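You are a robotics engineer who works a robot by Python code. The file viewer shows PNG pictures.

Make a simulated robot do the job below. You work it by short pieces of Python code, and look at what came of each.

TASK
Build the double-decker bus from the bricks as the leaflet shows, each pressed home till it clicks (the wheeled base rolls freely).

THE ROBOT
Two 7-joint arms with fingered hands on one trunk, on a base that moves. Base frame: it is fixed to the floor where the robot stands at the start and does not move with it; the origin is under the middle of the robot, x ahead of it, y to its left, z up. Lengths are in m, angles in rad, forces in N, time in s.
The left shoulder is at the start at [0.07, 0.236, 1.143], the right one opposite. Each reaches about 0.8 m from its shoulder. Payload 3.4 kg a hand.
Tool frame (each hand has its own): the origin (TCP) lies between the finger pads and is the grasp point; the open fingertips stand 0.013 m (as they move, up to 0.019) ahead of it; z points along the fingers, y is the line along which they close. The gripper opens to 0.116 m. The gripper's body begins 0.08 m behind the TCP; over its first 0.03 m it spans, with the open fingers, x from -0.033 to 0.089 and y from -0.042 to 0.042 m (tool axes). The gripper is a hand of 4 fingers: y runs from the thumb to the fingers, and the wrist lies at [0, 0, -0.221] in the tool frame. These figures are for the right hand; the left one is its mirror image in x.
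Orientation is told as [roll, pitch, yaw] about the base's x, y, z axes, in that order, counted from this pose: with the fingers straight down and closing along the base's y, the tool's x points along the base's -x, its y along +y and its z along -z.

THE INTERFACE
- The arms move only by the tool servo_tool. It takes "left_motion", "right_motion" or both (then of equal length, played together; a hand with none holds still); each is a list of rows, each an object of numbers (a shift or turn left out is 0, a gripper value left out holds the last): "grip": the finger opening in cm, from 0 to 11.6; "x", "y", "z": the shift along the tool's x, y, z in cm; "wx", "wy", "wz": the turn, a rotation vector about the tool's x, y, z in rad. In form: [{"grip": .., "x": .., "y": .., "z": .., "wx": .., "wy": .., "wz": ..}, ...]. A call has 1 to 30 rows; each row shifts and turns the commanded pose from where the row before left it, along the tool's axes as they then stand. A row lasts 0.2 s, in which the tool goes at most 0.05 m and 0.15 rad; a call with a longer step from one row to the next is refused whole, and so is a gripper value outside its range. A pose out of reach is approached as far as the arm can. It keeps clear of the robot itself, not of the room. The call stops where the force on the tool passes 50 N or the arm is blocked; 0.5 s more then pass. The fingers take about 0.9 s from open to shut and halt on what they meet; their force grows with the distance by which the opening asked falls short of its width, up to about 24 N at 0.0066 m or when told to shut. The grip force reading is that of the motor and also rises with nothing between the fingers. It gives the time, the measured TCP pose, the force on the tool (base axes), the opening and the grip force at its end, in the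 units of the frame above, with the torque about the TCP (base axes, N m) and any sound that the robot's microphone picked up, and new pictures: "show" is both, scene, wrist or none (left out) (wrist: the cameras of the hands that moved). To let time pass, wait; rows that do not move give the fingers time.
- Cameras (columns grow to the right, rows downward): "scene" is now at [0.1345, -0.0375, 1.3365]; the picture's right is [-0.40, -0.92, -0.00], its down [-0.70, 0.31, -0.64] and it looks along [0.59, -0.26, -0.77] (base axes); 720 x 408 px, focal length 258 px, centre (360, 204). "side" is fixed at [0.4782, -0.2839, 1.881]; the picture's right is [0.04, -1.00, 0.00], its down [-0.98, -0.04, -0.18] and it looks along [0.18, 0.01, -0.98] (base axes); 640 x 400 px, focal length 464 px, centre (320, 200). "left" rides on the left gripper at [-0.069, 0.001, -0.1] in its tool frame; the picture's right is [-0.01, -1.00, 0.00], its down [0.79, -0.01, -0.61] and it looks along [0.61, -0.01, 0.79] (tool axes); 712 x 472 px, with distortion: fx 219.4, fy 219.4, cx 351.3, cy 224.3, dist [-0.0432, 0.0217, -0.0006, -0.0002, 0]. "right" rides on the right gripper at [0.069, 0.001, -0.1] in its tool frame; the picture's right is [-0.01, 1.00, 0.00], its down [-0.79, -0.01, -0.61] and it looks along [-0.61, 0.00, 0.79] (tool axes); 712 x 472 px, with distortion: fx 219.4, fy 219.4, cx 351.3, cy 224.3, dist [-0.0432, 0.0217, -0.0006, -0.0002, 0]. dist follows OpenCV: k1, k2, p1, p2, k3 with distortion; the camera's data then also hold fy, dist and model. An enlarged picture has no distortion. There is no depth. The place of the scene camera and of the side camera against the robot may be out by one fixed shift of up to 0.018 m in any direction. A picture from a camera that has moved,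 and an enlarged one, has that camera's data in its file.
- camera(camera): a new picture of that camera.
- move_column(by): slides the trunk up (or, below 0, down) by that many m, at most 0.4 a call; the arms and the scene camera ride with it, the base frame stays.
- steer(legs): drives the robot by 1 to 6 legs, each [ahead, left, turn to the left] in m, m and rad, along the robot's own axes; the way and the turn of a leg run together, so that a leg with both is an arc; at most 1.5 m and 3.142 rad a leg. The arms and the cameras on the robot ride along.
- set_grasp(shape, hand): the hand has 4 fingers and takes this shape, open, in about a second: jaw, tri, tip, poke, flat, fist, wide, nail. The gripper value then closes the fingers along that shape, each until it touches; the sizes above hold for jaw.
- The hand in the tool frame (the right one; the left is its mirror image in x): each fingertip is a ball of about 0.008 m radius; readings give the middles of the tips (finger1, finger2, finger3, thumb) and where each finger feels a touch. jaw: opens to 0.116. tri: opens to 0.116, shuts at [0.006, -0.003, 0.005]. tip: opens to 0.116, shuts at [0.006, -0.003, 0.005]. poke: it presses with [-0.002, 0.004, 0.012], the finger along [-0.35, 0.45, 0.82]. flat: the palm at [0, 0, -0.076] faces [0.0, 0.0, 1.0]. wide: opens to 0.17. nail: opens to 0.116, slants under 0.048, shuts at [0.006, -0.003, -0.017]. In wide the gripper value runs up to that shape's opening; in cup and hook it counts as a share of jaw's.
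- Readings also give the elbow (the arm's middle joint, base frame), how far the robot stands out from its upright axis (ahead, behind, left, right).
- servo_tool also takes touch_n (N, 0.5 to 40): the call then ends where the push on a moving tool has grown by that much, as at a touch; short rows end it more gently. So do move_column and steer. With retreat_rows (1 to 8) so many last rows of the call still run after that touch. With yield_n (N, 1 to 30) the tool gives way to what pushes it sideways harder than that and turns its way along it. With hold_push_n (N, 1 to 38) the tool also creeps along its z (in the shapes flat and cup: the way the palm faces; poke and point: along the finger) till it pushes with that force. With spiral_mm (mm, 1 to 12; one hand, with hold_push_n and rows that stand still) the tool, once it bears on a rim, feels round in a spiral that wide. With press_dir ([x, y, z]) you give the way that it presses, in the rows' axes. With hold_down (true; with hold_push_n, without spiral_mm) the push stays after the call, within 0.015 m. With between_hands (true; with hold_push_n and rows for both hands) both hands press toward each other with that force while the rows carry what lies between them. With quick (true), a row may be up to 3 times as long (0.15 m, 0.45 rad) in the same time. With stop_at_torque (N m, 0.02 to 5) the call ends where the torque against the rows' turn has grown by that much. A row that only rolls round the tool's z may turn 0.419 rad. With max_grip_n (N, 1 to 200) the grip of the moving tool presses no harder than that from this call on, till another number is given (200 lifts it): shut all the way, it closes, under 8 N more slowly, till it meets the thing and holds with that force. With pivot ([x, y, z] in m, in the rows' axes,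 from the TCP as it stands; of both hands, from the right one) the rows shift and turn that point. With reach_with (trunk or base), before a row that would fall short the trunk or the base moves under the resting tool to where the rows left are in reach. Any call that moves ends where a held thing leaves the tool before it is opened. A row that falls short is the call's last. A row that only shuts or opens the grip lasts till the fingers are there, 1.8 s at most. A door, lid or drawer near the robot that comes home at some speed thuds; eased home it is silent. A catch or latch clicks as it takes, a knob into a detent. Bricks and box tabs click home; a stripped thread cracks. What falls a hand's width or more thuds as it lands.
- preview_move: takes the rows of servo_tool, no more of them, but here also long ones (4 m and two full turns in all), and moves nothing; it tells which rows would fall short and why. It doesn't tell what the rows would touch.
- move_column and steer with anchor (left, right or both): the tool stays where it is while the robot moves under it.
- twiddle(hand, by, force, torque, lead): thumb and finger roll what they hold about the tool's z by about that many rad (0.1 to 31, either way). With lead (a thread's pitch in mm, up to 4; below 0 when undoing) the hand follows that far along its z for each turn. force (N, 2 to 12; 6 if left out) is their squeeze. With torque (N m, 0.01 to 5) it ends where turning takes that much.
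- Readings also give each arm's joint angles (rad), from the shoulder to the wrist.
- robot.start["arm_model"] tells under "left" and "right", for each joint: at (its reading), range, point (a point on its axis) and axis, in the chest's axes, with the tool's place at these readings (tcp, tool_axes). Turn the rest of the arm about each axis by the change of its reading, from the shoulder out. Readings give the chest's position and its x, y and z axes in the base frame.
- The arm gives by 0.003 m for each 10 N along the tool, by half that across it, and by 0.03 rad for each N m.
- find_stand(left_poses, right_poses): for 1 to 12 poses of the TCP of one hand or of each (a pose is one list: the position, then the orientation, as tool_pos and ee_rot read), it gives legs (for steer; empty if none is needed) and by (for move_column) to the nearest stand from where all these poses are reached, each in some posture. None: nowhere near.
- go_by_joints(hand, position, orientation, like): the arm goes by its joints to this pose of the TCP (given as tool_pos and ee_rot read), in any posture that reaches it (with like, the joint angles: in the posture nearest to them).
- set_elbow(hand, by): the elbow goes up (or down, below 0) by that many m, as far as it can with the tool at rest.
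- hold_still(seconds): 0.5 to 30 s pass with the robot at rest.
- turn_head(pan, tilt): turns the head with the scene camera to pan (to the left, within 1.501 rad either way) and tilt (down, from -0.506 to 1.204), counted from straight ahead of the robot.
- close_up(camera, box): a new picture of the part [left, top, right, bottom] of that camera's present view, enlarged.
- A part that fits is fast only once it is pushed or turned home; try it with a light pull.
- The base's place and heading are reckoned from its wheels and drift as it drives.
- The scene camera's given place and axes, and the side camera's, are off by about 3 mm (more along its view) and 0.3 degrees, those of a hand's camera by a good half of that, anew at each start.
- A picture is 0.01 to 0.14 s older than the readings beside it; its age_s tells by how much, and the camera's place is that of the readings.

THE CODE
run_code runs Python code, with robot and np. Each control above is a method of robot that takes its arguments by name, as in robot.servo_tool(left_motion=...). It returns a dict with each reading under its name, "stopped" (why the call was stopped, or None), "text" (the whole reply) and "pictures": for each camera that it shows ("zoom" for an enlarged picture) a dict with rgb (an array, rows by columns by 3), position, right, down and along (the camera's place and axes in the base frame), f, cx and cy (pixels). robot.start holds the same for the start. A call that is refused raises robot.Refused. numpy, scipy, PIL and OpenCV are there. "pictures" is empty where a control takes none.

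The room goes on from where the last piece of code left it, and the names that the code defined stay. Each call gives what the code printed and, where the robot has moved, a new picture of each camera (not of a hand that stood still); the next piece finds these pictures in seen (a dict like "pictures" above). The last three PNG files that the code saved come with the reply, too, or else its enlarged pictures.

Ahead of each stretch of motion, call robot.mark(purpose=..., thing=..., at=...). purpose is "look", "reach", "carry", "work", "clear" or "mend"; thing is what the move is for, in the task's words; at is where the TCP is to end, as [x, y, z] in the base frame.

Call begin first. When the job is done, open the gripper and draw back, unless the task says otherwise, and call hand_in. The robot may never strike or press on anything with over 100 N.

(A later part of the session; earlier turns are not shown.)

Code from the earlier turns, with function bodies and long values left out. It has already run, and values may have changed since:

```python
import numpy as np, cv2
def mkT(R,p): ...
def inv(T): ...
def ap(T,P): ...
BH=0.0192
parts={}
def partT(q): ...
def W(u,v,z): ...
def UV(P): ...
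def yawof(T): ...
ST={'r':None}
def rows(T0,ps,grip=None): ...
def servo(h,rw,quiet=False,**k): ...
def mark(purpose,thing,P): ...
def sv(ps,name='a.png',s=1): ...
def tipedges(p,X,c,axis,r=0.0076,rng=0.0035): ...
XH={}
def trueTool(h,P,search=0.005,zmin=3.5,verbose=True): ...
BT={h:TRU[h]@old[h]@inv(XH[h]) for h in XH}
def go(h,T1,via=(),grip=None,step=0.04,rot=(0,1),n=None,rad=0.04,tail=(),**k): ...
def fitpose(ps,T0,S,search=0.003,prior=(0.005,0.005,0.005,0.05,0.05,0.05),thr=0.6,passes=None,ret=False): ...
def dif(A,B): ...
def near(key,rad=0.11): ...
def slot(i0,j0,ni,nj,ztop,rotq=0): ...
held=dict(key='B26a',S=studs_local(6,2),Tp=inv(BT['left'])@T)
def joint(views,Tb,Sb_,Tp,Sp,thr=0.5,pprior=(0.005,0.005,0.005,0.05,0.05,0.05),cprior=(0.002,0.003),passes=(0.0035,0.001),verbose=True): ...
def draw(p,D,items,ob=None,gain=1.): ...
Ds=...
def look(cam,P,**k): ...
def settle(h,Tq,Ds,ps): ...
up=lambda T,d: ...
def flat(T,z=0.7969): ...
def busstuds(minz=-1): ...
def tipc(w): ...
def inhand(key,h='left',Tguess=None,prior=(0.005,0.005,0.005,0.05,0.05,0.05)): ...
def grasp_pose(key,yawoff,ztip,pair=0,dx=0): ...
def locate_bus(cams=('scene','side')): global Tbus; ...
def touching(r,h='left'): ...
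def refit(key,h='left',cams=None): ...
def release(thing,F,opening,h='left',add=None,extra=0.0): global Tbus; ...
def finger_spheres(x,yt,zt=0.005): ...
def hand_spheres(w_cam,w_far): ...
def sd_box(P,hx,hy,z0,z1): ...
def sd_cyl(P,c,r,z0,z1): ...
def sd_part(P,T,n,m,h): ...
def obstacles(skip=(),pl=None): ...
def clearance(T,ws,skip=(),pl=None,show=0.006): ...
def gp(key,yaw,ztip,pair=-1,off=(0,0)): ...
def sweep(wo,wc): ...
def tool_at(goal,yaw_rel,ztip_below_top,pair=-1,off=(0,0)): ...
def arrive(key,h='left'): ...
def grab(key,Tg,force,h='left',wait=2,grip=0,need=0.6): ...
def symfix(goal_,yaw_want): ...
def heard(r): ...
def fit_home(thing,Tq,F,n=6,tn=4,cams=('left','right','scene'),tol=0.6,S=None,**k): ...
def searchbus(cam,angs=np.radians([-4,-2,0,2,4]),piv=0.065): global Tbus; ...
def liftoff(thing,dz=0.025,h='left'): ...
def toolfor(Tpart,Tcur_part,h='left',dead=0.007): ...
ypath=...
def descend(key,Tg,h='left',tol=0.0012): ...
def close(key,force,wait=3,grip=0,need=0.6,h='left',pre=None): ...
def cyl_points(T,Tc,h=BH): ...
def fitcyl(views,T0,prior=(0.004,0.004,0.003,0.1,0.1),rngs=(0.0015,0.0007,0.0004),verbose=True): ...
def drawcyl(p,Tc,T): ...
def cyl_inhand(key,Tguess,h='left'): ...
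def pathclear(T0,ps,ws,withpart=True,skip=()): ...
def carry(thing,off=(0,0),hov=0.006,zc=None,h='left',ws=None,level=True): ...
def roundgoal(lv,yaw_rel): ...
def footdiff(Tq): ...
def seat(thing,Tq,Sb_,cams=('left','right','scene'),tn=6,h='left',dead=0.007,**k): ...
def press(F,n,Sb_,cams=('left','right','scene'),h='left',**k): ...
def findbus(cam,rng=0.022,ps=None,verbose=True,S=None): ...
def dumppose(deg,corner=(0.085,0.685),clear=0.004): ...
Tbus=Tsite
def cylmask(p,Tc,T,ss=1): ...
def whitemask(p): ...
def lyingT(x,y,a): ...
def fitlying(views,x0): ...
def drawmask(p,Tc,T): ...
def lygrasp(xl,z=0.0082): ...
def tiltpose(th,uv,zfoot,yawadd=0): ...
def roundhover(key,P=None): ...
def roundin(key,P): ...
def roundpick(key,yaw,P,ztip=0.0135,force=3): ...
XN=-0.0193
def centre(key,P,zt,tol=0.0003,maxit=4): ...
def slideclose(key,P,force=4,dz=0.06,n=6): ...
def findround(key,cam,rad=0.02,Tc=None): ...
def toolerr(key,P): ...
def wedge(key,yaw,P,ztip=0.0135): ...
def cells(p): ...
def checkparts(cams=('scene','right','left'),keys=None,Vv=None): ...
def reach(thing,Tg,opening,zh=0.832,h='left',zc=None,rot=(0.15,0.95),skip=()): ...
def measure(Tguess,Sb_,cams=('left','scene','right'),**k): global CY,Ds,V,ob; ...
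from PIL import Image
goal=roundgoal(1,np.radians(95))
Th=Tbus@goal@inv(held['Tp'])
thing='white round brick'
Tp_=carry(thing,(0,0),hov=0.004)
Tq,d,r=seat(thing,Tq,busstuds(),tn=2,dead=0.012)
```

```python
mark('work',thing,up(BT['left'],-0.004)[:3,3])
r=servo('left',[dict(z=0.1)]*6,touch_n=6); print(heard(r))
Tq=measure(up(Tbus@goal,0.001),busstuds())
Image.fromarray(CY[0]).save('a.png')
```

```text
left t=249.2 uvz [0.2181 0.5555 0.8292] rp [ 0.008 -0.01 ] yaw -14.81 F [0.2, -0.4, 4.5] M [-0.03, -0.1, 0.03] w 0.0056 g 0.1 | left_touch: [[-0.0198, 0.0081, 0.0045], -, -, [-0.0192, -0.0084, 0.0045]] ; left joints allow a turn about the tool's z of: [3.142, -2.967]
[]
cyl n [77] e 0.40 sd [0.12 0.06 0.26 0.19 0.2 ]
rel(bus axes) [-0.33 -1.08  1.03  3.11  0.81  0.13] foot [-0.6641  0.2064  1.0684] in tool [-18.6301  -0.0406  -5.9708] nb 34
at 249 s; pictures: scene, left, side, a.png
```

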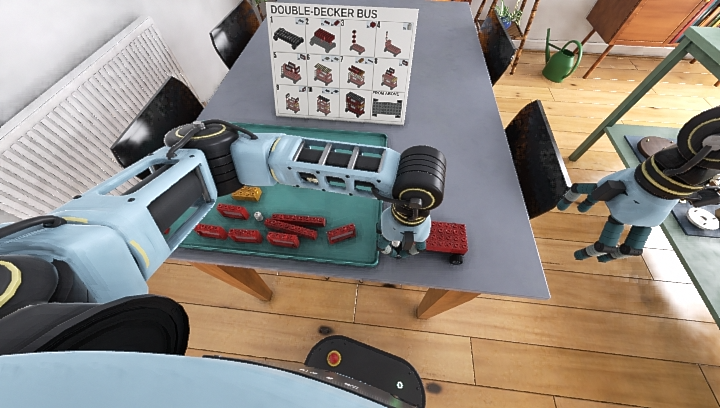

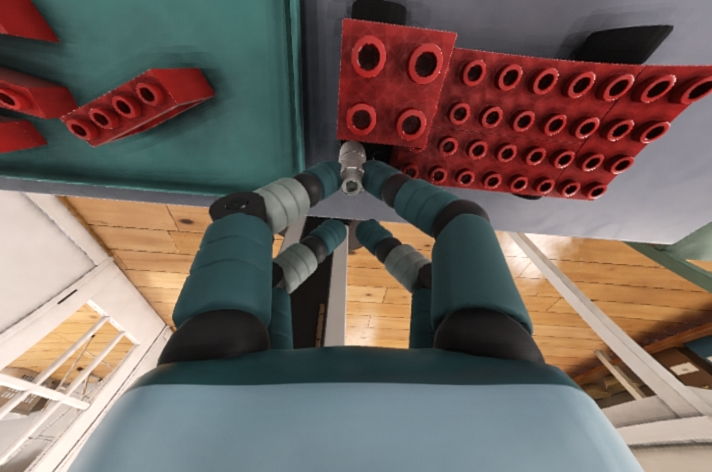

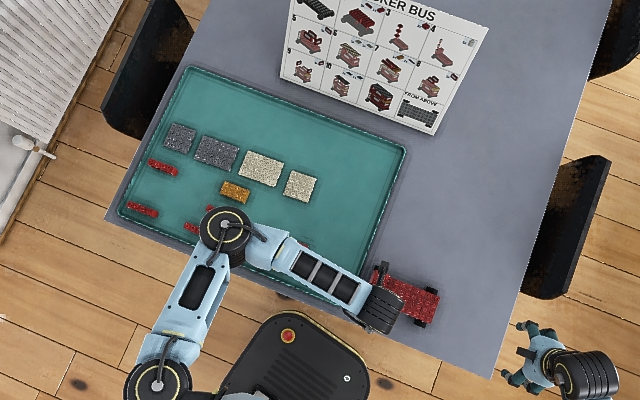

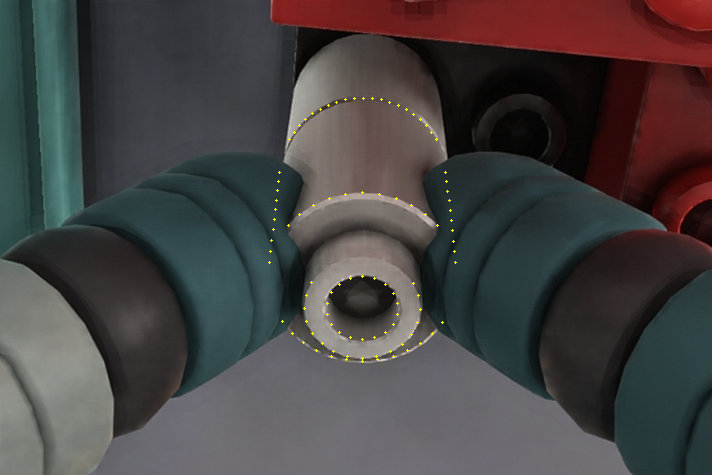

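```python
r=servo('left',[dict(z=0.07,x=-0.03)]*3,touch_n=5); print(heard(r))
Tq=measure(up(Tbus@goal,0.0005),busstuds())
Image.fromarray(CY[0]).save('a.png')
print({c:dif(Tbus,inv(Ds[c])@Tbus) for c in Ds if c=='scene'})
```

```text
left t=250.2 uvz [0.2197 0.557  0.8282] rp [ 0.008 -0.011] yaw -14.81 F [0.8, -0.2, 5.3] M [-0.04, -0.15, 0.01] w 0.0044 g 0.1 | left_touch: [[-0.019, 0.008, 0.004], -, -, [-0.0173, -0.0079, 0.0049]] ; left joints allow a turn about the tool's z of: [3.142, -2.967] ; heard: click
['heard: click']
cyl n [79] e 0.44 sd [0.13 0.06 0.27 0.2  0.19]
rel(bus axes) [-0.31  0.07  0.64  0.02  0.63  0.11] foot [-0.5691  0.0813  0.6381] in tool [-19.0835  -0.0631  -6.356 ] nb 34
{'scene': array([ 0.29,  0.07, -0.7 , -0.18, -0.  , -0.  ])}
at 250 s; pictures: scene, side, a.png
```

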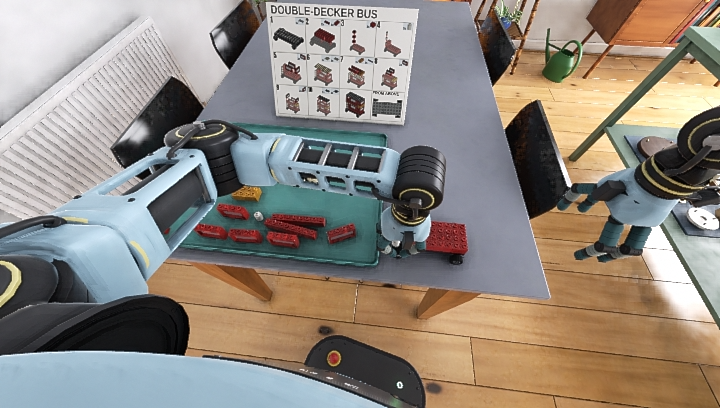

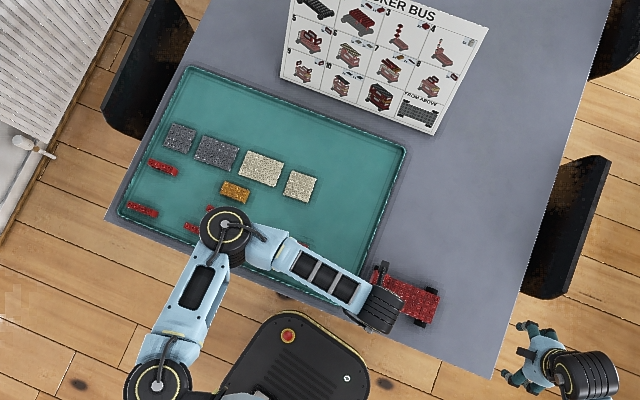

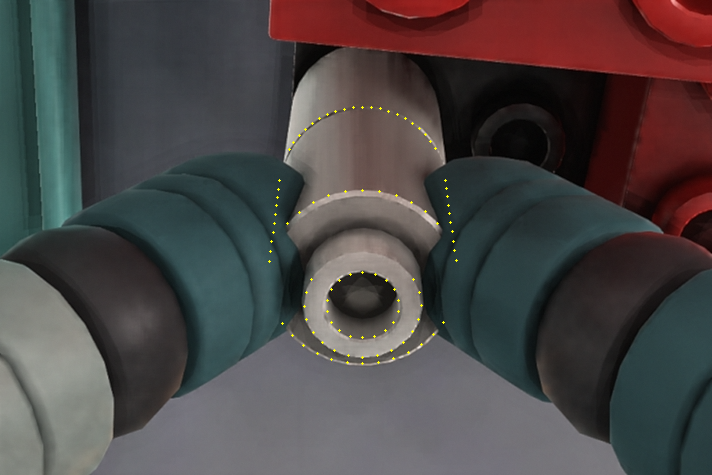

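```python
ok=release(thing,5,2.2,add=('O2',0,0,1,1,BH,2*BH),extra=0.0005)
for cam in ('scene','side'):
    n,p=findround('O3',cam,0.012)
for y in range(-110,135,10):
    Tg=gp('O3',np.radians(y),0.0135,off=(-0.019-XN,0))
    c=clearance(Tg,[(0.007,0.0045)],skip=['O3'])
    print(y,{k:v for k,v in sorted(c.items(),key=lambda x:x[1])[:3]})
```

```text
left t=251.2 uvz [0.2185 0.5556 0.8275] rp [ 0.008 -0.006] yaw -14.75 F [0.4, 0.8, -0.5] M [-0.03, 0.0, -0.02] w 0.0225 g 0.0 | left joints allow a turn about the tool's z of: [3.142, -2.967]
[[-0.0195, 0.0188, 0.0039], [0.0195, 0.0193, 0.0046], [0.0181, -0.019, 0.0043], [-0.0179, -0.0195, 0.0056]]
free
findround scene 1 [-0.1167  0.6139  0.7892] [-0.11  0.01]
findround side 0 [-0.1167  0.6139  0.7892] [0. 0.]
-110 {'f3-W2': -6.6, 'f2-W2': -4.9}
-100 {'f2-W2': -11.8, 'f3-W2': -0.3, 'f3-W5': 3.5}
-90 {'f2-W2': -15.6, 'f3-W5': 0.9, 'f3-W2': 5.5}
-80 {'f2-W2': -16.1, 'f3-W5': -2.5}
-70 {'f2-W2': -11.5, 'f3-W5': -4.8, 'th-Lb': 4.4}
-60 {'f2-W2': -6.3, 'f3-W5': -5.9, 'th-Lb': 2.7}
-50 {'f3-W5': -5.9, 'f1-W2': -1.1, 'f2-W2': 0.7}
-40 {'f1-W2': -6.2, 'f3-W5': -4.7, 'th-Lb': 0.7}
-30 {'f1-W2': -9.0, 'f3-W5': -2.1, 'th-Lb': 0.5}
-20 {'f1-W2': -9.0, 'th-Lb': 1.7, 'f3-W5': 2.3}
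-10 {'f1-W2': -8.7, 'f2-W5': -0.4, 'th-Lb': 4.0}
0 {'f1-W2': -7.0, 'f2-W5': -3.7, 'f3-Lb': -0.4}
10 {'f3-Lb': -5.8, 'f2-W5': -5.5, 'f1-W2': -2.5}
20 {'f3-Lb': -10.4, 'f2-W5': -6.0, 'f3-La': 2.3}
30 {'f3-Lb': -13.7, 'f2-W5': -5.5, 'f3-La': -3.6}
40 {'f3-Lb': -9.8, 'f3-La': -8.9, 'f2-W5': -3.7}
50 {'f3-La': -11.7, 'f2-Lb': -8.9, 'f3-Lb': -2.9}
60 {'f2-Lb': -13.7, 'f3-La': -11.8, 'f2-La': 0.3}
70 {'f2-Lb': -11.3, 'f2-La': -6.2, 'f3-La': -5.3}
80 {'f2-La': -11.7, 'f2-Lb': -6.5, 'f3-La': 1.2}
90 {'f2-La': -11.8, 'f2-Lb': -1.2}
100 {'f2-La': -8.6, 'f2-Lb': 5.0}
110 {'f2-La': -2.9, 'f1-Lb': 4.0}
120 {'f1-Lb': 2.4, 'f2-La': 3.1, 'th-W2': 4.3}
130 {'th-W2': -0.5, 'f1-Lb': 1.3}
at 251 s; pictures: scene, left, side, 1160_zoom.png, 1162_zoom.png
```

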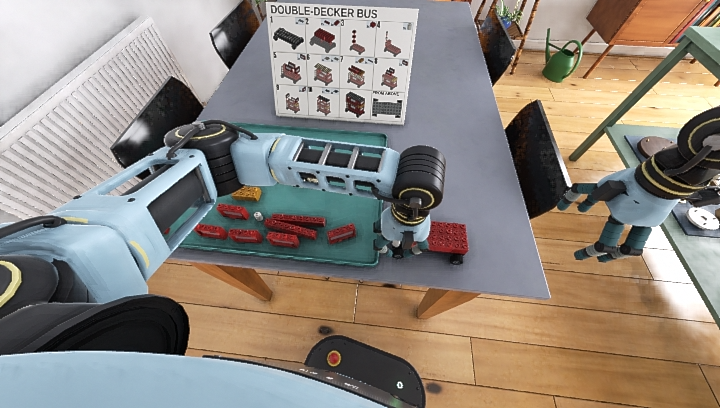

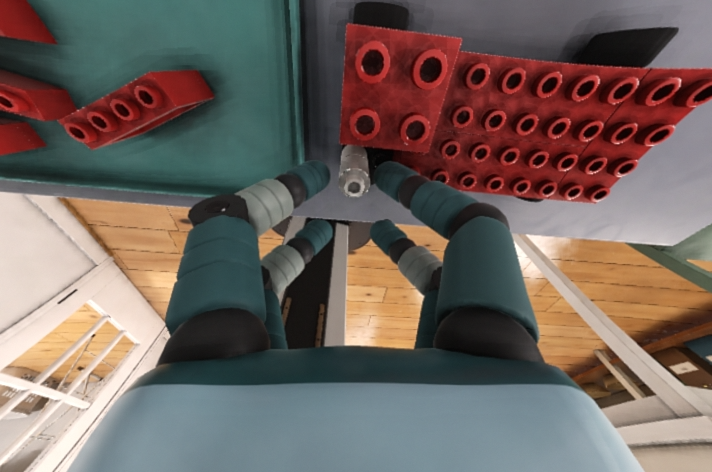

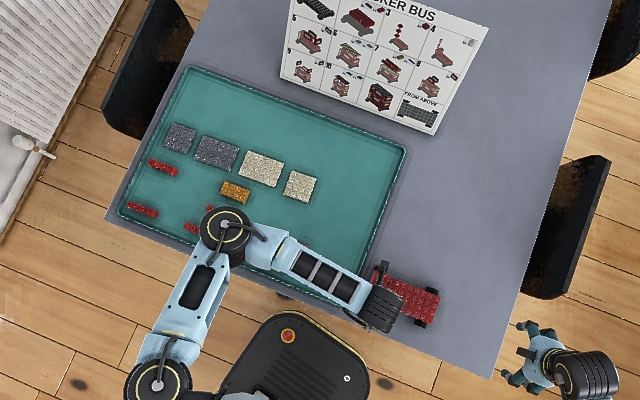

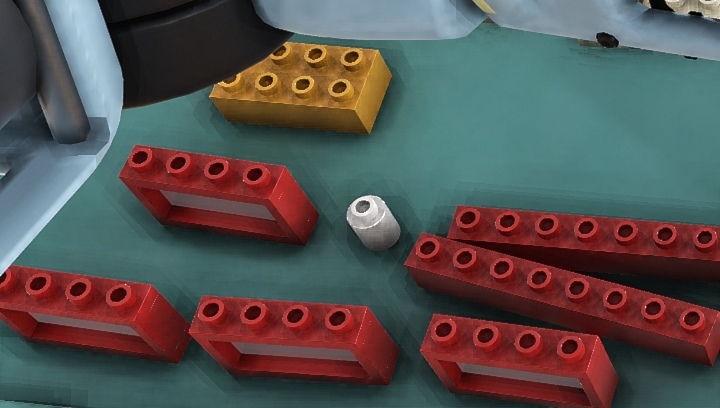

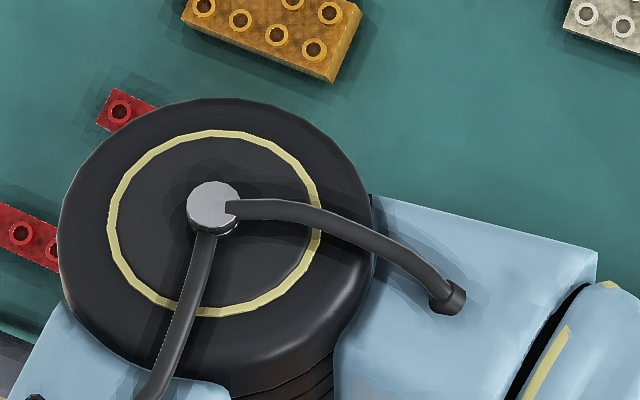

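```python
yaw=np.radians(120.5)
Tg=gp('O3',yaw,0.0135,off=(-0.019-XN,0))
pv=robot.preview_move(left_motion=rows(BT['left'],ypath(BT['left'],up(Tg,0.05),[up(BT['left'],0.06)[:3,3]],step=0.045,rot=(0.15,0.95),rad=0.025)))
print(pv['text'][:600])
r=reach(thing,Tg,0.45,zh=0.832)
PR=near('O3',0.13)
T=trueTool('left',PR); print('arrive',dif(BT['left'],T)); BT['left']=T
n,p=findround('O3','left',0.008,Tc=BT['left']@XH['left'])
for k in ('W2','W5','La','Lb'): refit(k)
print(locate_bus())
Tg=gp('O3',yaw,0.0135,off=(-0.019-XN,0))
for y in (116,118,120,122,124):
    print(y,clearance(gp('O3',np.radians(y),0.0135,off=(-0.019-XN,0)),[(0.007,0.0045)],skip=['O3']))
```

```text
every row is in reach
left fingertips at the last pose, as now bent (base frame): [[0.603, -0.111, 0.829], [0.623, -0.144, 0.829], [0.655, -0.124, 0.828], [0.636, -0.093, 0.828]]
path 23 [(np.float64(2.1), '@O2', 0, 10), (np.float64(22.9), 'W2', 15, 16)]
left t=257.1 uvz [-0.1055  0.6326  0.8321] rp [0.004 0.002] yaw 120.18 F [0.3, 0.4, -0.6] M [-0.06, 0.0, 0.01] w 0.004 g 0.0 | left joints allow a turn about the tool's z of: [4.712, -1.222]
left pnp [-0.0024 -0.0005  0.0004  0.0007  0.0012 -0.0004] 35 0.118
arrive [ 2.79 -0.8   0.03 -0.27  0.03  0.3 ]
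findround left 1 [-0.1166  0.6138  0.7892] [ 0.11 -0.04]
refit W2 4 0.04 [ 0.   -0.02  0.03 -0.    0.    0.01]
refit W5 3 0.06 [-0.03  0.03  0.05 -0.   -0.   -0.03]
refit La 0 9 [0. 0. 0. 0. 0. 0.]
refit Lb 5 0.02 [ 0.01 -0.04 -0.03 -0.    0.    0.03]
bus scene 38 0.12 peak 25.2/20.7 [0.2915 0.5974 0.7961] [ 1.25  0.08 -0.78 -0.18 -0.15  0.02]
bus side 38 0.17 peak 22.1/18.1 [0.2915 0.597  0.7955] [ 1.3  -0.39 -1.4  -0.   -0.1   0.08]
True
116 {'f2-La': 0.6, 'f1-Lb': 2.9}
118 {'f2-La': 1.8, 'f1-Lb': 2.6, 'th-W2': 5.3}
120 {'f1-Lb': 2.3, 'f2-La': 3.1, 'th-W2': 4.4}
122 {'f1-Lb': 2.1, 'th-W2': 3.4, 'f2-La': 4.3}
124 {'f1-Lb': 1.8, 'th-W2': 2.5, 'f2-La': 5.5}
at 257 s; pictures: scene, left, side, 1184_zoom.png, 1186_zoom.png, 1188_zoom.png
```

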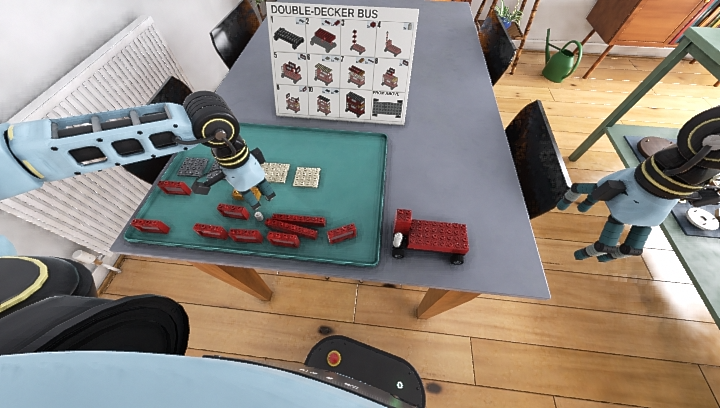

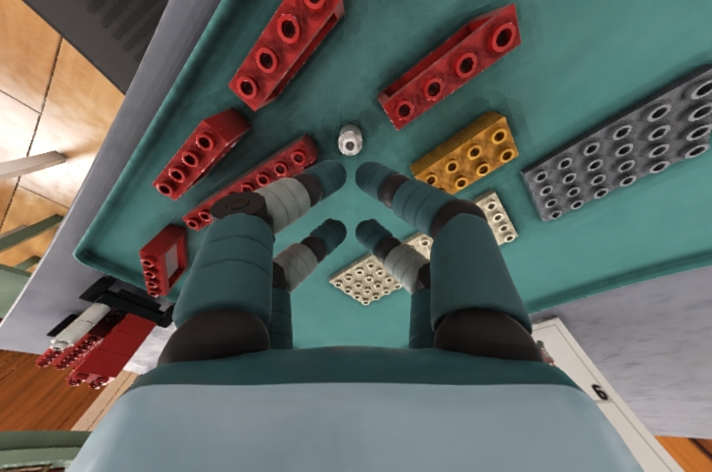

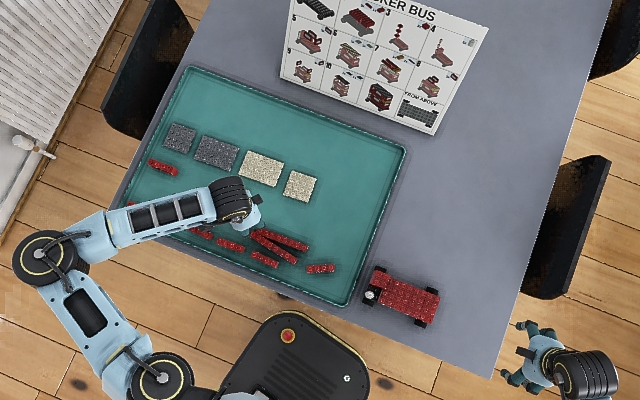

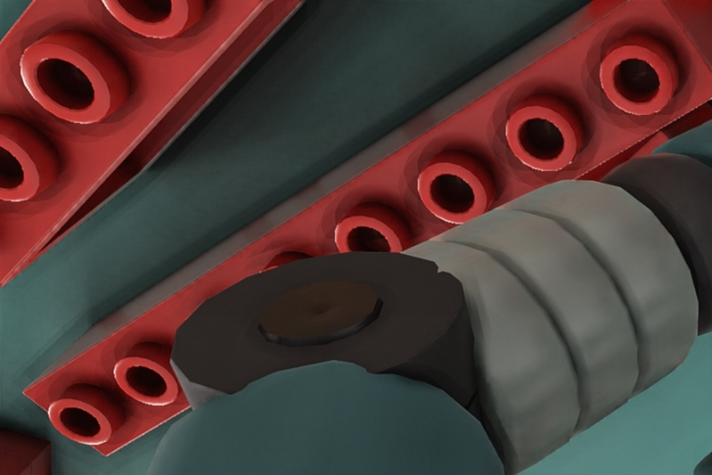

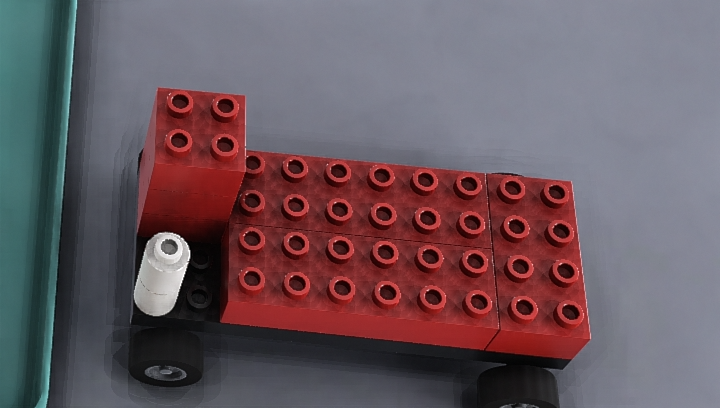

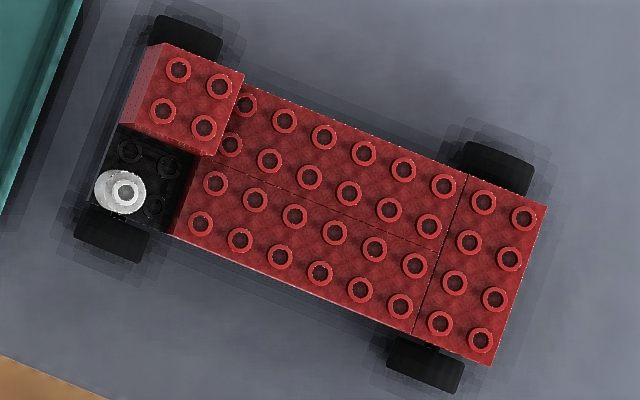

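```python
r=go('left',up(Tg,0.041-0.0135),n=2)
c=toolerr('O3',PR)
if abs(c[0]-XN)<0.0015 and abs(c[1])<0.0015:
    r,c=wedge('O3',yaw,PR)
    q=parts['O3']
    ps=look('left',[[q['x'],q['y'],q['z']],[q['x'],q['y'],q['z']-0.024]],tiles=False)
    Image.fromarray(ps[0]['rgb']).save('b.png')
```

```text
left t=258.1 uvz [-0.1047  0.6269  0.8114] rp [0.004 0.001] yaw 120.69 F [0.4, 0.0, 0.5] M [-0.03, -0.01, -0.03] w 0.004 g 0.0 | left joints allow a turn about the tool's z of: [4.712, -1.222]
round in tool (map) [-18.7368  -1.7411  22.4385]
at 258 s; pictures: scene, left, side, 1198_zoom.png, 1199_zoom.png, 1200_zoom.png
```

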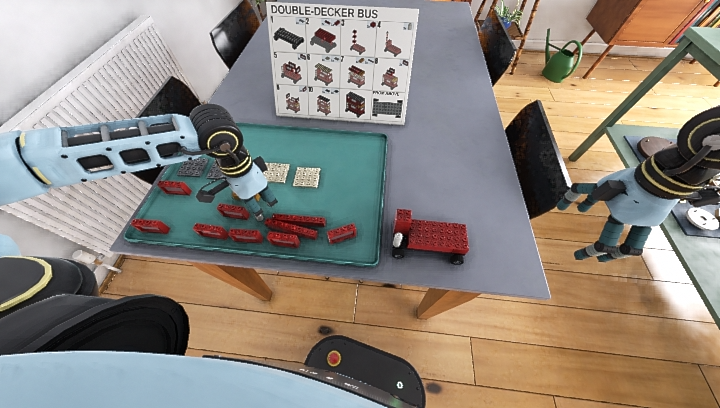

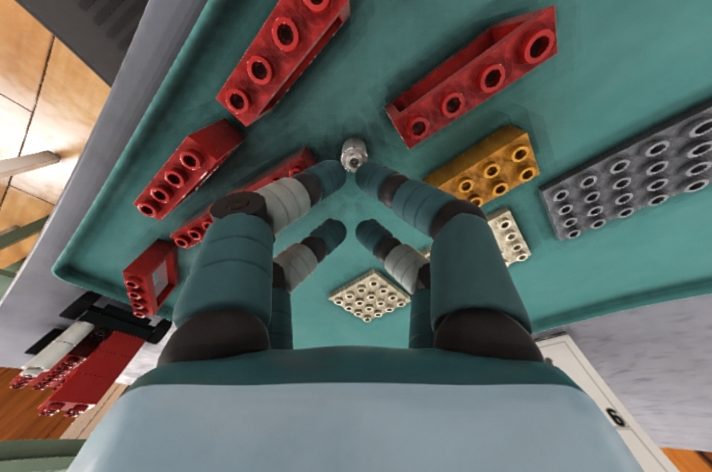

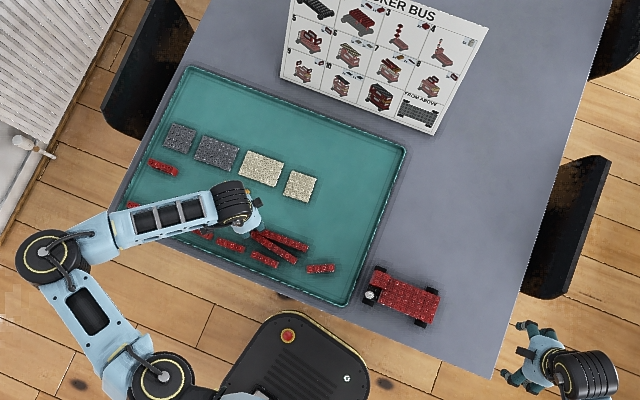

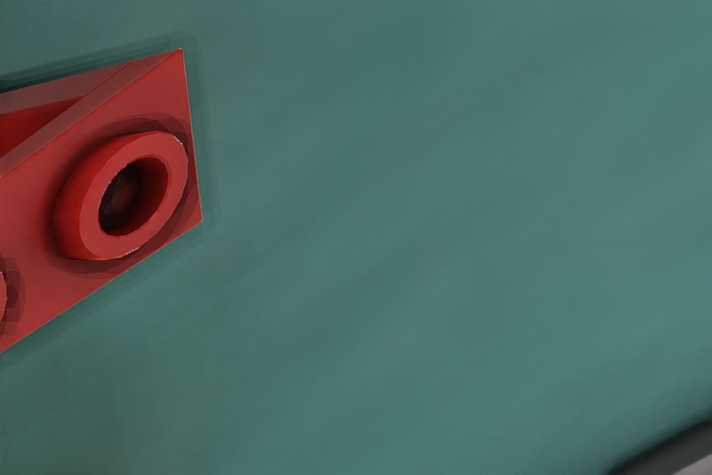

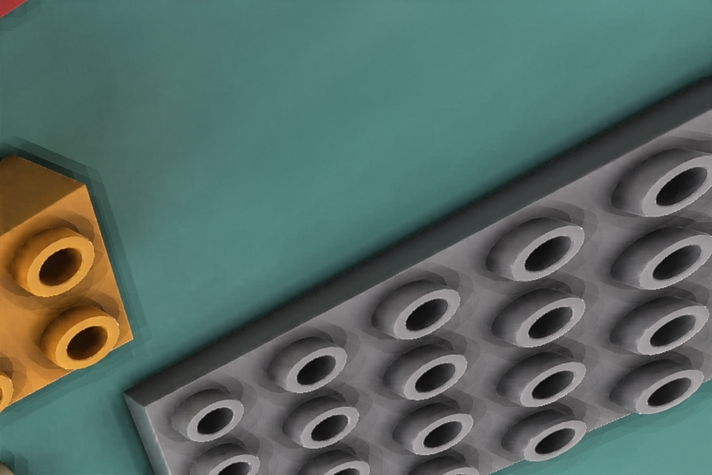

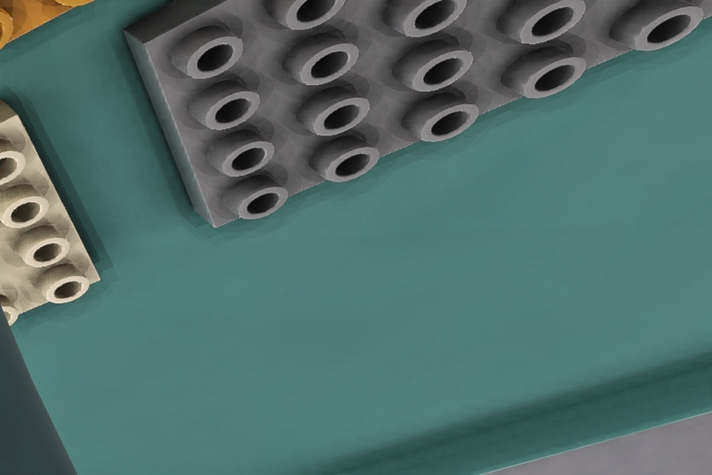

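```python
def wedge(key,yaw,P,ztip=0.0135):
    Tg=gp(key,yaw,ztip,off=(-0.019-XN,0))
    r=go('left',up(Tg,0.033-ztip),step=0.012,quiet=True)
    c=toolerr(key,P)
    if abs(c[0]-XN)>0.0006 or abs(c[1])>0.0006:
        r=go('left',up(Tg,0.030-ztip),n=1,quiet=True); c=toolerr(key,P)
    if abs(c[0]-XN)>0.0008 or abs(c[1])>0.001: print('not centred'); return r,c
    T0=BT['left']; ps=[up(T0,-d) for d in np.linspace(0.001,T0[2,3]-Tg[2,3],8)]
    r=servo('left',rows(BT['left'],ps),touch_n=14); print(r['left_fingertips'])
    c=roundin(key,P); return r,c
r,c=wedge('O3',yaw,PR)
q=parts['O3']
ps=look('left',[[q['x'],q['y'],q['z']],[q['x'],q['y'],q['z']-0.024]],tiles=False)
Image.fromarray(ps[0]['rgb']).save('b.png')
```

```text
round in tool (map) [-19.6519   0.5381  14.3482]
left t=261.2 uvz [-0.1061  0.6303  0.7814] rp [-0.007 -0.003] yaw 120.69 F [0.3, 0.4, 1.1] M [0.04, 0.02, -0.02] w 0.0036 g 0.0 | left_touch: [[-0.0199, 0.008, 0.0049], -, -, [-0.0201, -0.0069, 0.0054]] ; left joints allow a turn about the tool's z of: [4.712, -1.222]
[[-0.0191, 0.011, 0.005], [0.0189, 0.0107, 0.0045], [0.0186, -0.0107, 0.005], [-0.0191, -0.0106, 0.0041]]
round in tool [-23.1894   0.2187  -6.7684] 1
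at 261 s; pictures: scene, left, side, b.png
```

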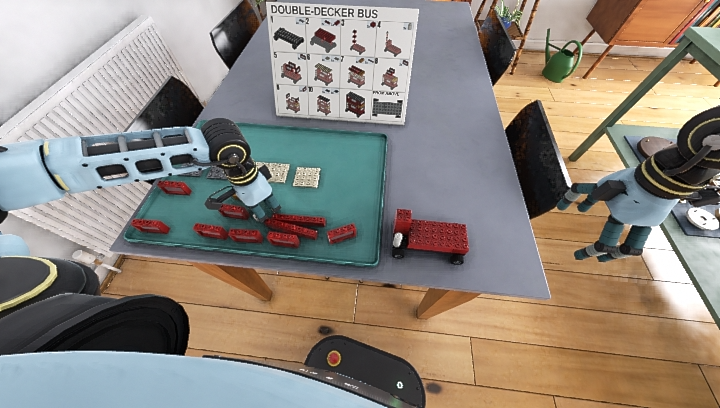

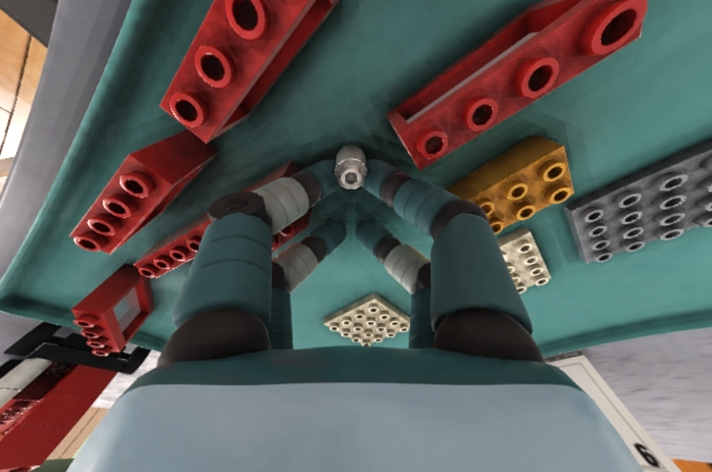

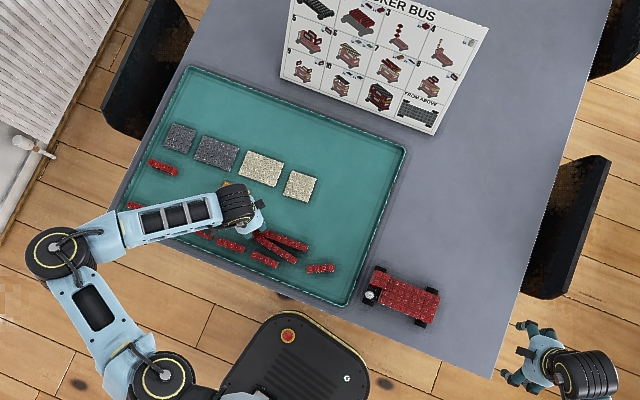

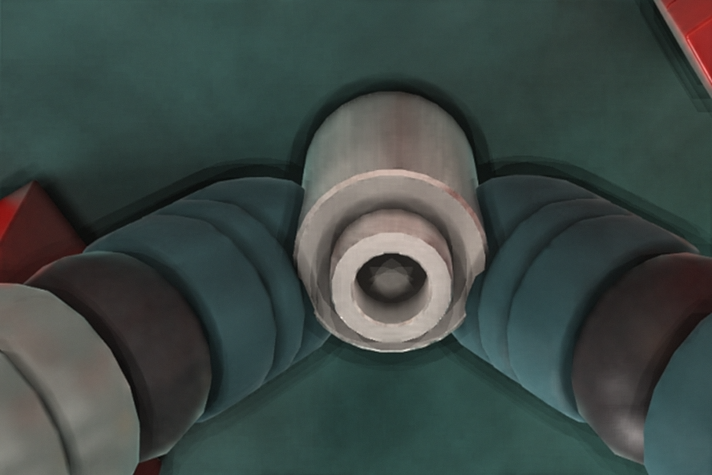

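```python
print(UV(partT(parts['O3'])[:3,3]), dif(Tg,BT['left']), ap(inv(BT['left']),W(-0.1166,0.6138,0.7892))*1000)
for w in (0.007,0.012,0.014,0.016,0.018):
    print(w,clearance(BT['left'],[(w,w)],skip=['O3']))
for dz in (0.005,0.010,0.015,0.02):
    print(dz,clearance(up(BT['left'],dz),[(0.016,0.016)],skip=['O3']))
```

```text
[-0.1188  0.6121  0.7892] [ 1.11 -0.95  1.58  0.3  -0.09 -0.18] [-20.4486   0.8572  -6.752 ]
0.007 {'f1-Lb': 1.4, 'f2-La': 3.3, 'th-W2': 5.3}
0.012 {'f1-Lb': -0.1, 'f2-La': 2.1, 'th-W2': 5.5}
0.014 {'f1-Lb': -0.7, 'f2-La': 1.6, 'th-W2': 5.6}
0.016 {'f1-Lb': -1.4, 'f2-La': 1.1, 'th-W2': 5.7}
0.018 {'f1-Lb': -2.1, 'f2-La': 0.5, 'th-W2': 5.7}
0.005 {'f1-Lb': 1.2, 'f2-La': 3.1, 'th-W2': 5.7}
0.01 {'f1-Lb': 3.8, 'f2-La': 5.2, 'th-W2': 5.7}
0.015 {'th-W2': 5.9}
0.02 {}
at 261 s; pictures: none, as the robot has not moved
```

```python
mark('mend','white round brick',up(BT['left'],0.044)[:3,3])
r=servo('left',[dict(grip=1.6)])
print(r['left_fingertips'],r.get('left_touch'))
T1=up(BT['left'],0.044)@mkT(np.eye(3),[-0.004,0,0])
ps=[up(BT['left'],0.012),up(BT['left'],0.028),T1]
r=servo('left',rows(BT['left'],ps)+[dict(grip=0.45)]); BT['left']=T1
BT['left']=trueTool('left',near('O3',0.13),search=0.004,verbose=False)
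n,p=findround('O3','left',0.015,Tc=BT['left']@XH['left'])
Image.fromarray(p['rgb']).save('a.png')
print(ap(inv(BT['left']),partT(parts['O3'])[:3,3])*1000)
for k in ('W2','W5','Lb','La'): refit(k)
for y in (116,118,120,122,124):
    print(y,clearance(gp('O3',np.radians(y),0.0145,off=(-0.019-XN,0)),[(0.007,0.0045)],skip=['O3']))
```

```text
left t=262.1 uvz [-0.1061  0.6301  0.7817] rp [-0.007  0.001] yaw 120.64 F [-0.5, 0.5, 1.0] M [0.05, -0.01, -0.01] w 0.0153 g 0.2 | left joints allow a turn about the tool's z of: [4.712, -1.222]
[[-0.0189, 0.0164, 0.004], [0.0185, 0.0153, 0.0051], [0.0182, -0.016, 0.0049], [-0.0185, -0.0158, 0.0047]] None
left t=264.1 uvz [-0.1106  0.626   0.8274] rp [-0.007  0.001] yaw 120.64 F [0.7, -0.4, 0.0] M [0.01, -0.01, 0.01] w 0.0052 g 0.0 | left joints allow a turn about the tool's z of: [4.712, -1.222]
findround left 1 [-0.1193  0.6121  0.7892] [-0.48 -0.01]
[-17.9334   0.2246  37.9415]
refit W2 4 0.04 [-0.03 -0.   -0.07  0.   -0.    0.  ]
refit W5 3 0.09 [-0.01 -0.    0.06  0.   -0.    0.01]
refit Lb 4 0.02 [ 0.05  0.01  0.01  0.   -0.    0.02]
refit La 0 9 [0. 0. 0. 0. 0. 0.]
116 {'f2-La': -0.3, 'th-W2': 3.2, 'f1-Lb': 5.5}
118 {'f2-La': 0.9, 'th-W2': 2.3, 'f1-Lb': 5.2}
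120 {'th-W2': 1.4, 'f2-La': 2.0, 'f1-Lb': 4.9}
122 {'th-W2': 0.5, 'f2-La': 3.2, 'f1-Lb': 4.6}
124 {'th-W2': -0.4, 'f1-Lb': 4.4, 'f2-La': 4.4}
at 264 s; pictures: scene, left, side, a.png
```

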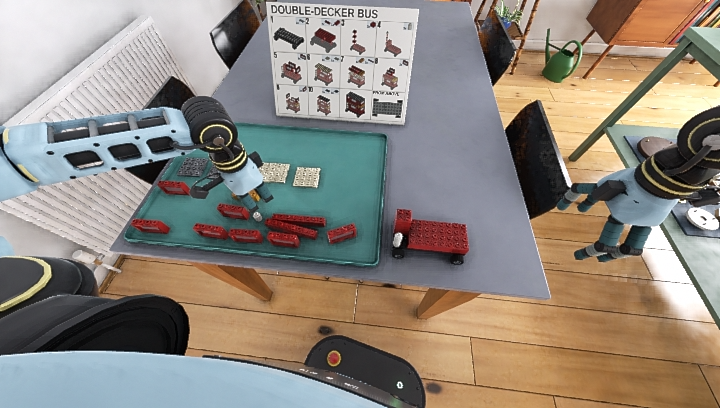

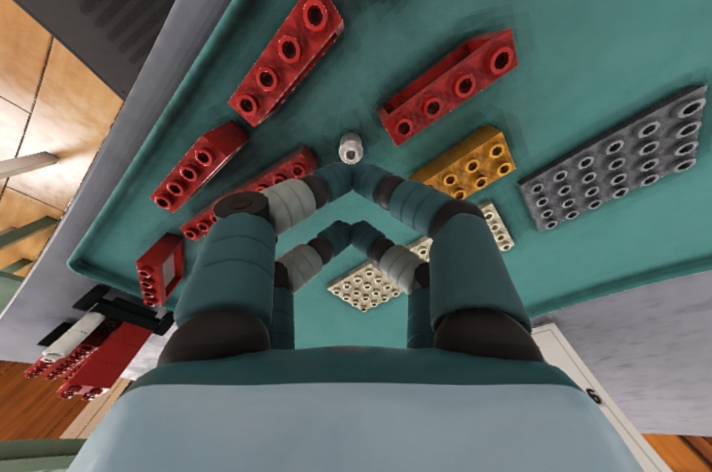

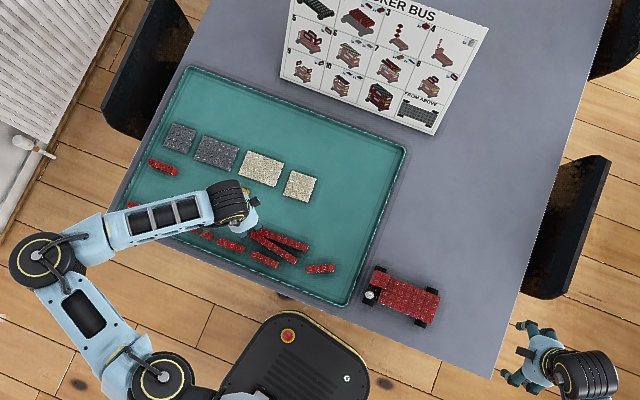

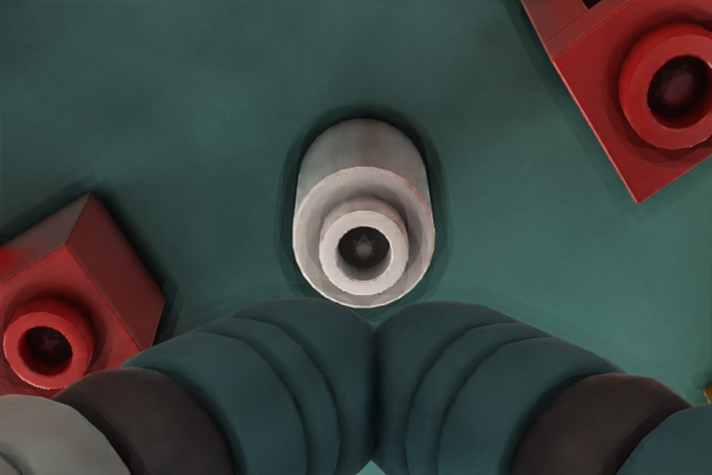

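```python
yaw=np.radians(119.8); PR=near('O3',0.13)
Tg=gp('O3',yaw,0.0145,off=(-0.019-XN,0))
mark('reach',thing,Tg[:3,3])
for zt in (0.044,0.035,0.0295):
    r=go('left',up(Tg,zt-0.0145),n=2 if zt>0.04 else 1)
    c=toolerr('O3',PR)
print(r['left_fingertips'])
```

```text
left t=265.1 uvz [-0.1087  0.6279  0.8145] rp [0.    0.001] yaw 119.49 F [-0.3, -1.5, 0.0] M [0.03, 0.0, -0.02] w 0.0051 g 0.1 | left joints allow a turn about the tool's z of: [4.712, -1.222]
round in tool (map) [-19.7077  -0.0636  25.8606]
left t=265.8 uvz [-0.1087  0.6283  0.8063] rp [ 0.001 -0.001] yaw 119.83 F [0.0, 0.4, 0.4] M [0.0, -0.02, -0.01] w 0.0051 g 0.1 | left joints allow a turn about the tool's z of: [4.712, -1.222]
round in tool (map) [-20.5579   0.47    16.1083]
left t=266.5 uvz [-0.1095  0.6266  0.7993] rp [ 0.001 -0.001] yaw 119.95 F [-0.7, -0.7, 0.4] M [0.0, 0.01, 0.01] w 0.0051 g 0.0 | left joints allow a turn about the tool's z of: [4.712, -1.222]
round in tool (map) [-19.1862  -0.0843  10.9568]
[[-0.0193, 0.0099, 0.0048], [0.019, 0.0099, 0.0053], [0.0189, -0.0103, 0.0052], [-0.0172, -0.0102, 0.0037]]
at 266 s; pictures: scene, left, side, 1283_zoom.png, 1284_zoom.png, 1285_zoom.png
```

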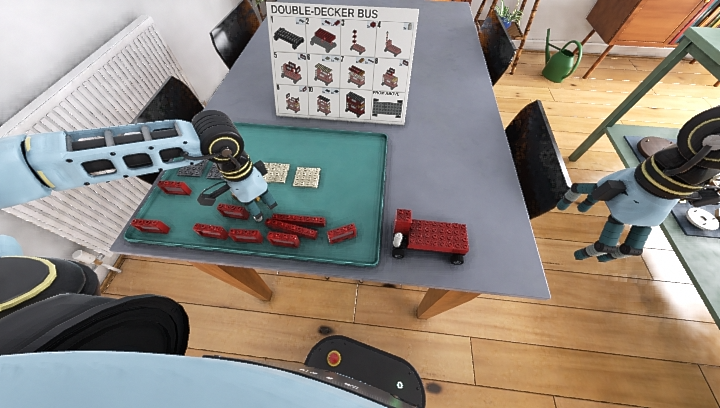

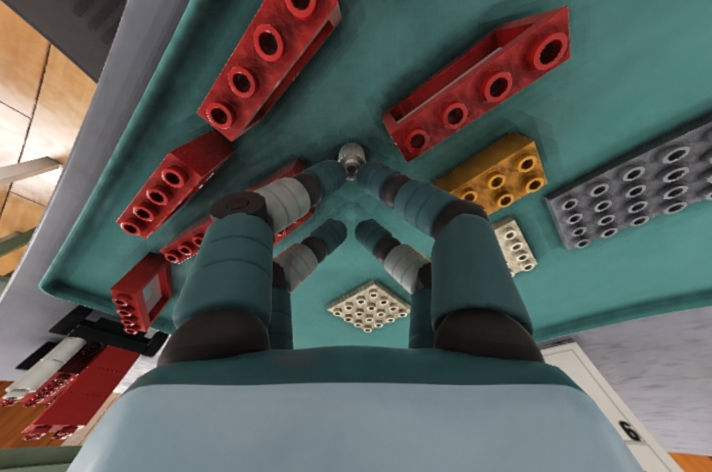

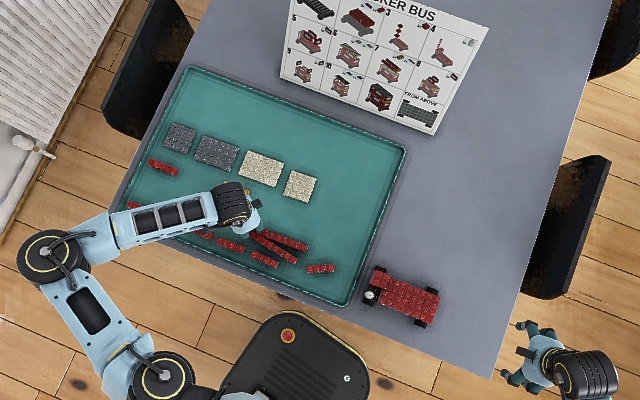

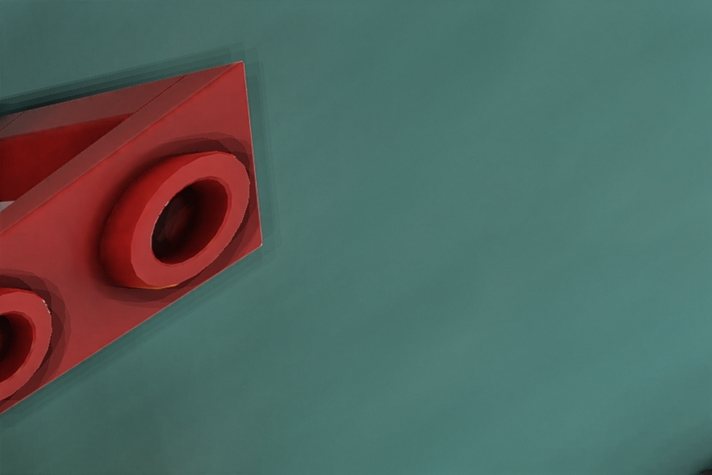

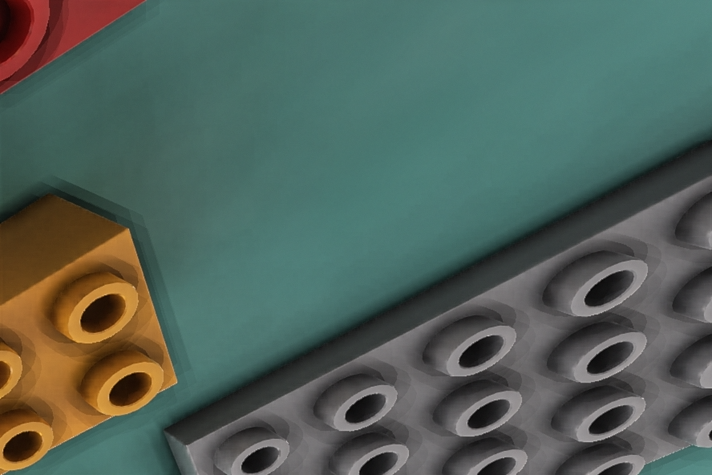

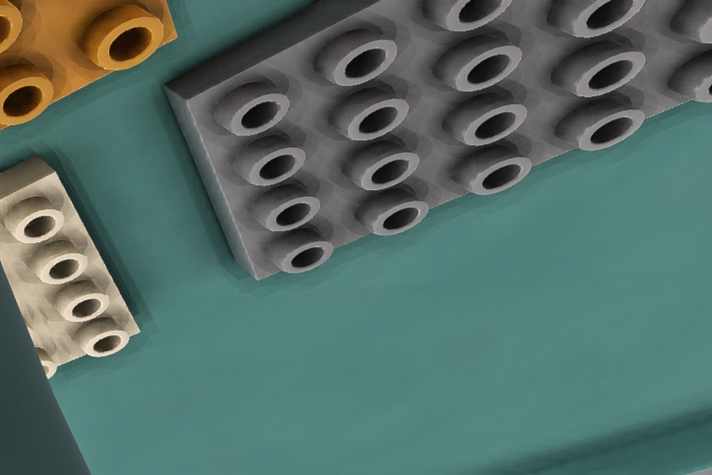

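```python
T0=BT['left']; r=servo('left',rows(T0,[up(T0,-d) for d in (0.002,0.0045,0.007)]),touch_n=14)
c=roundin('O3',PR)
q=parts['O3']
ps=look('left',[[q['x'],q['y'],q['z']],[q['x'],q['y'],q['z']-0.024]],tiles=False)
Image.fromarray(ps[0]['rgb']).save('b.png')
print(dif(Tg,BT['left']))
```

```text
left t=267.5 uvz [-0.1086  0.6265  0.7941] rp [ 0.001 -0.003] yaw 119.95 F [0.7, 0.6, 4.5] M [0.09, 0.04, -0.01] w 0.0054 g 0.1 | left joints allow a turn about the tool's z of: [4.712, -1.222]
round in tool [-18.8357  -0.547    4.0532] 0
[-0.46  0.5  -8.26 -0.09 -0.07 -0.13]
at 268 s; pictures: scene, left, side, b.png
```

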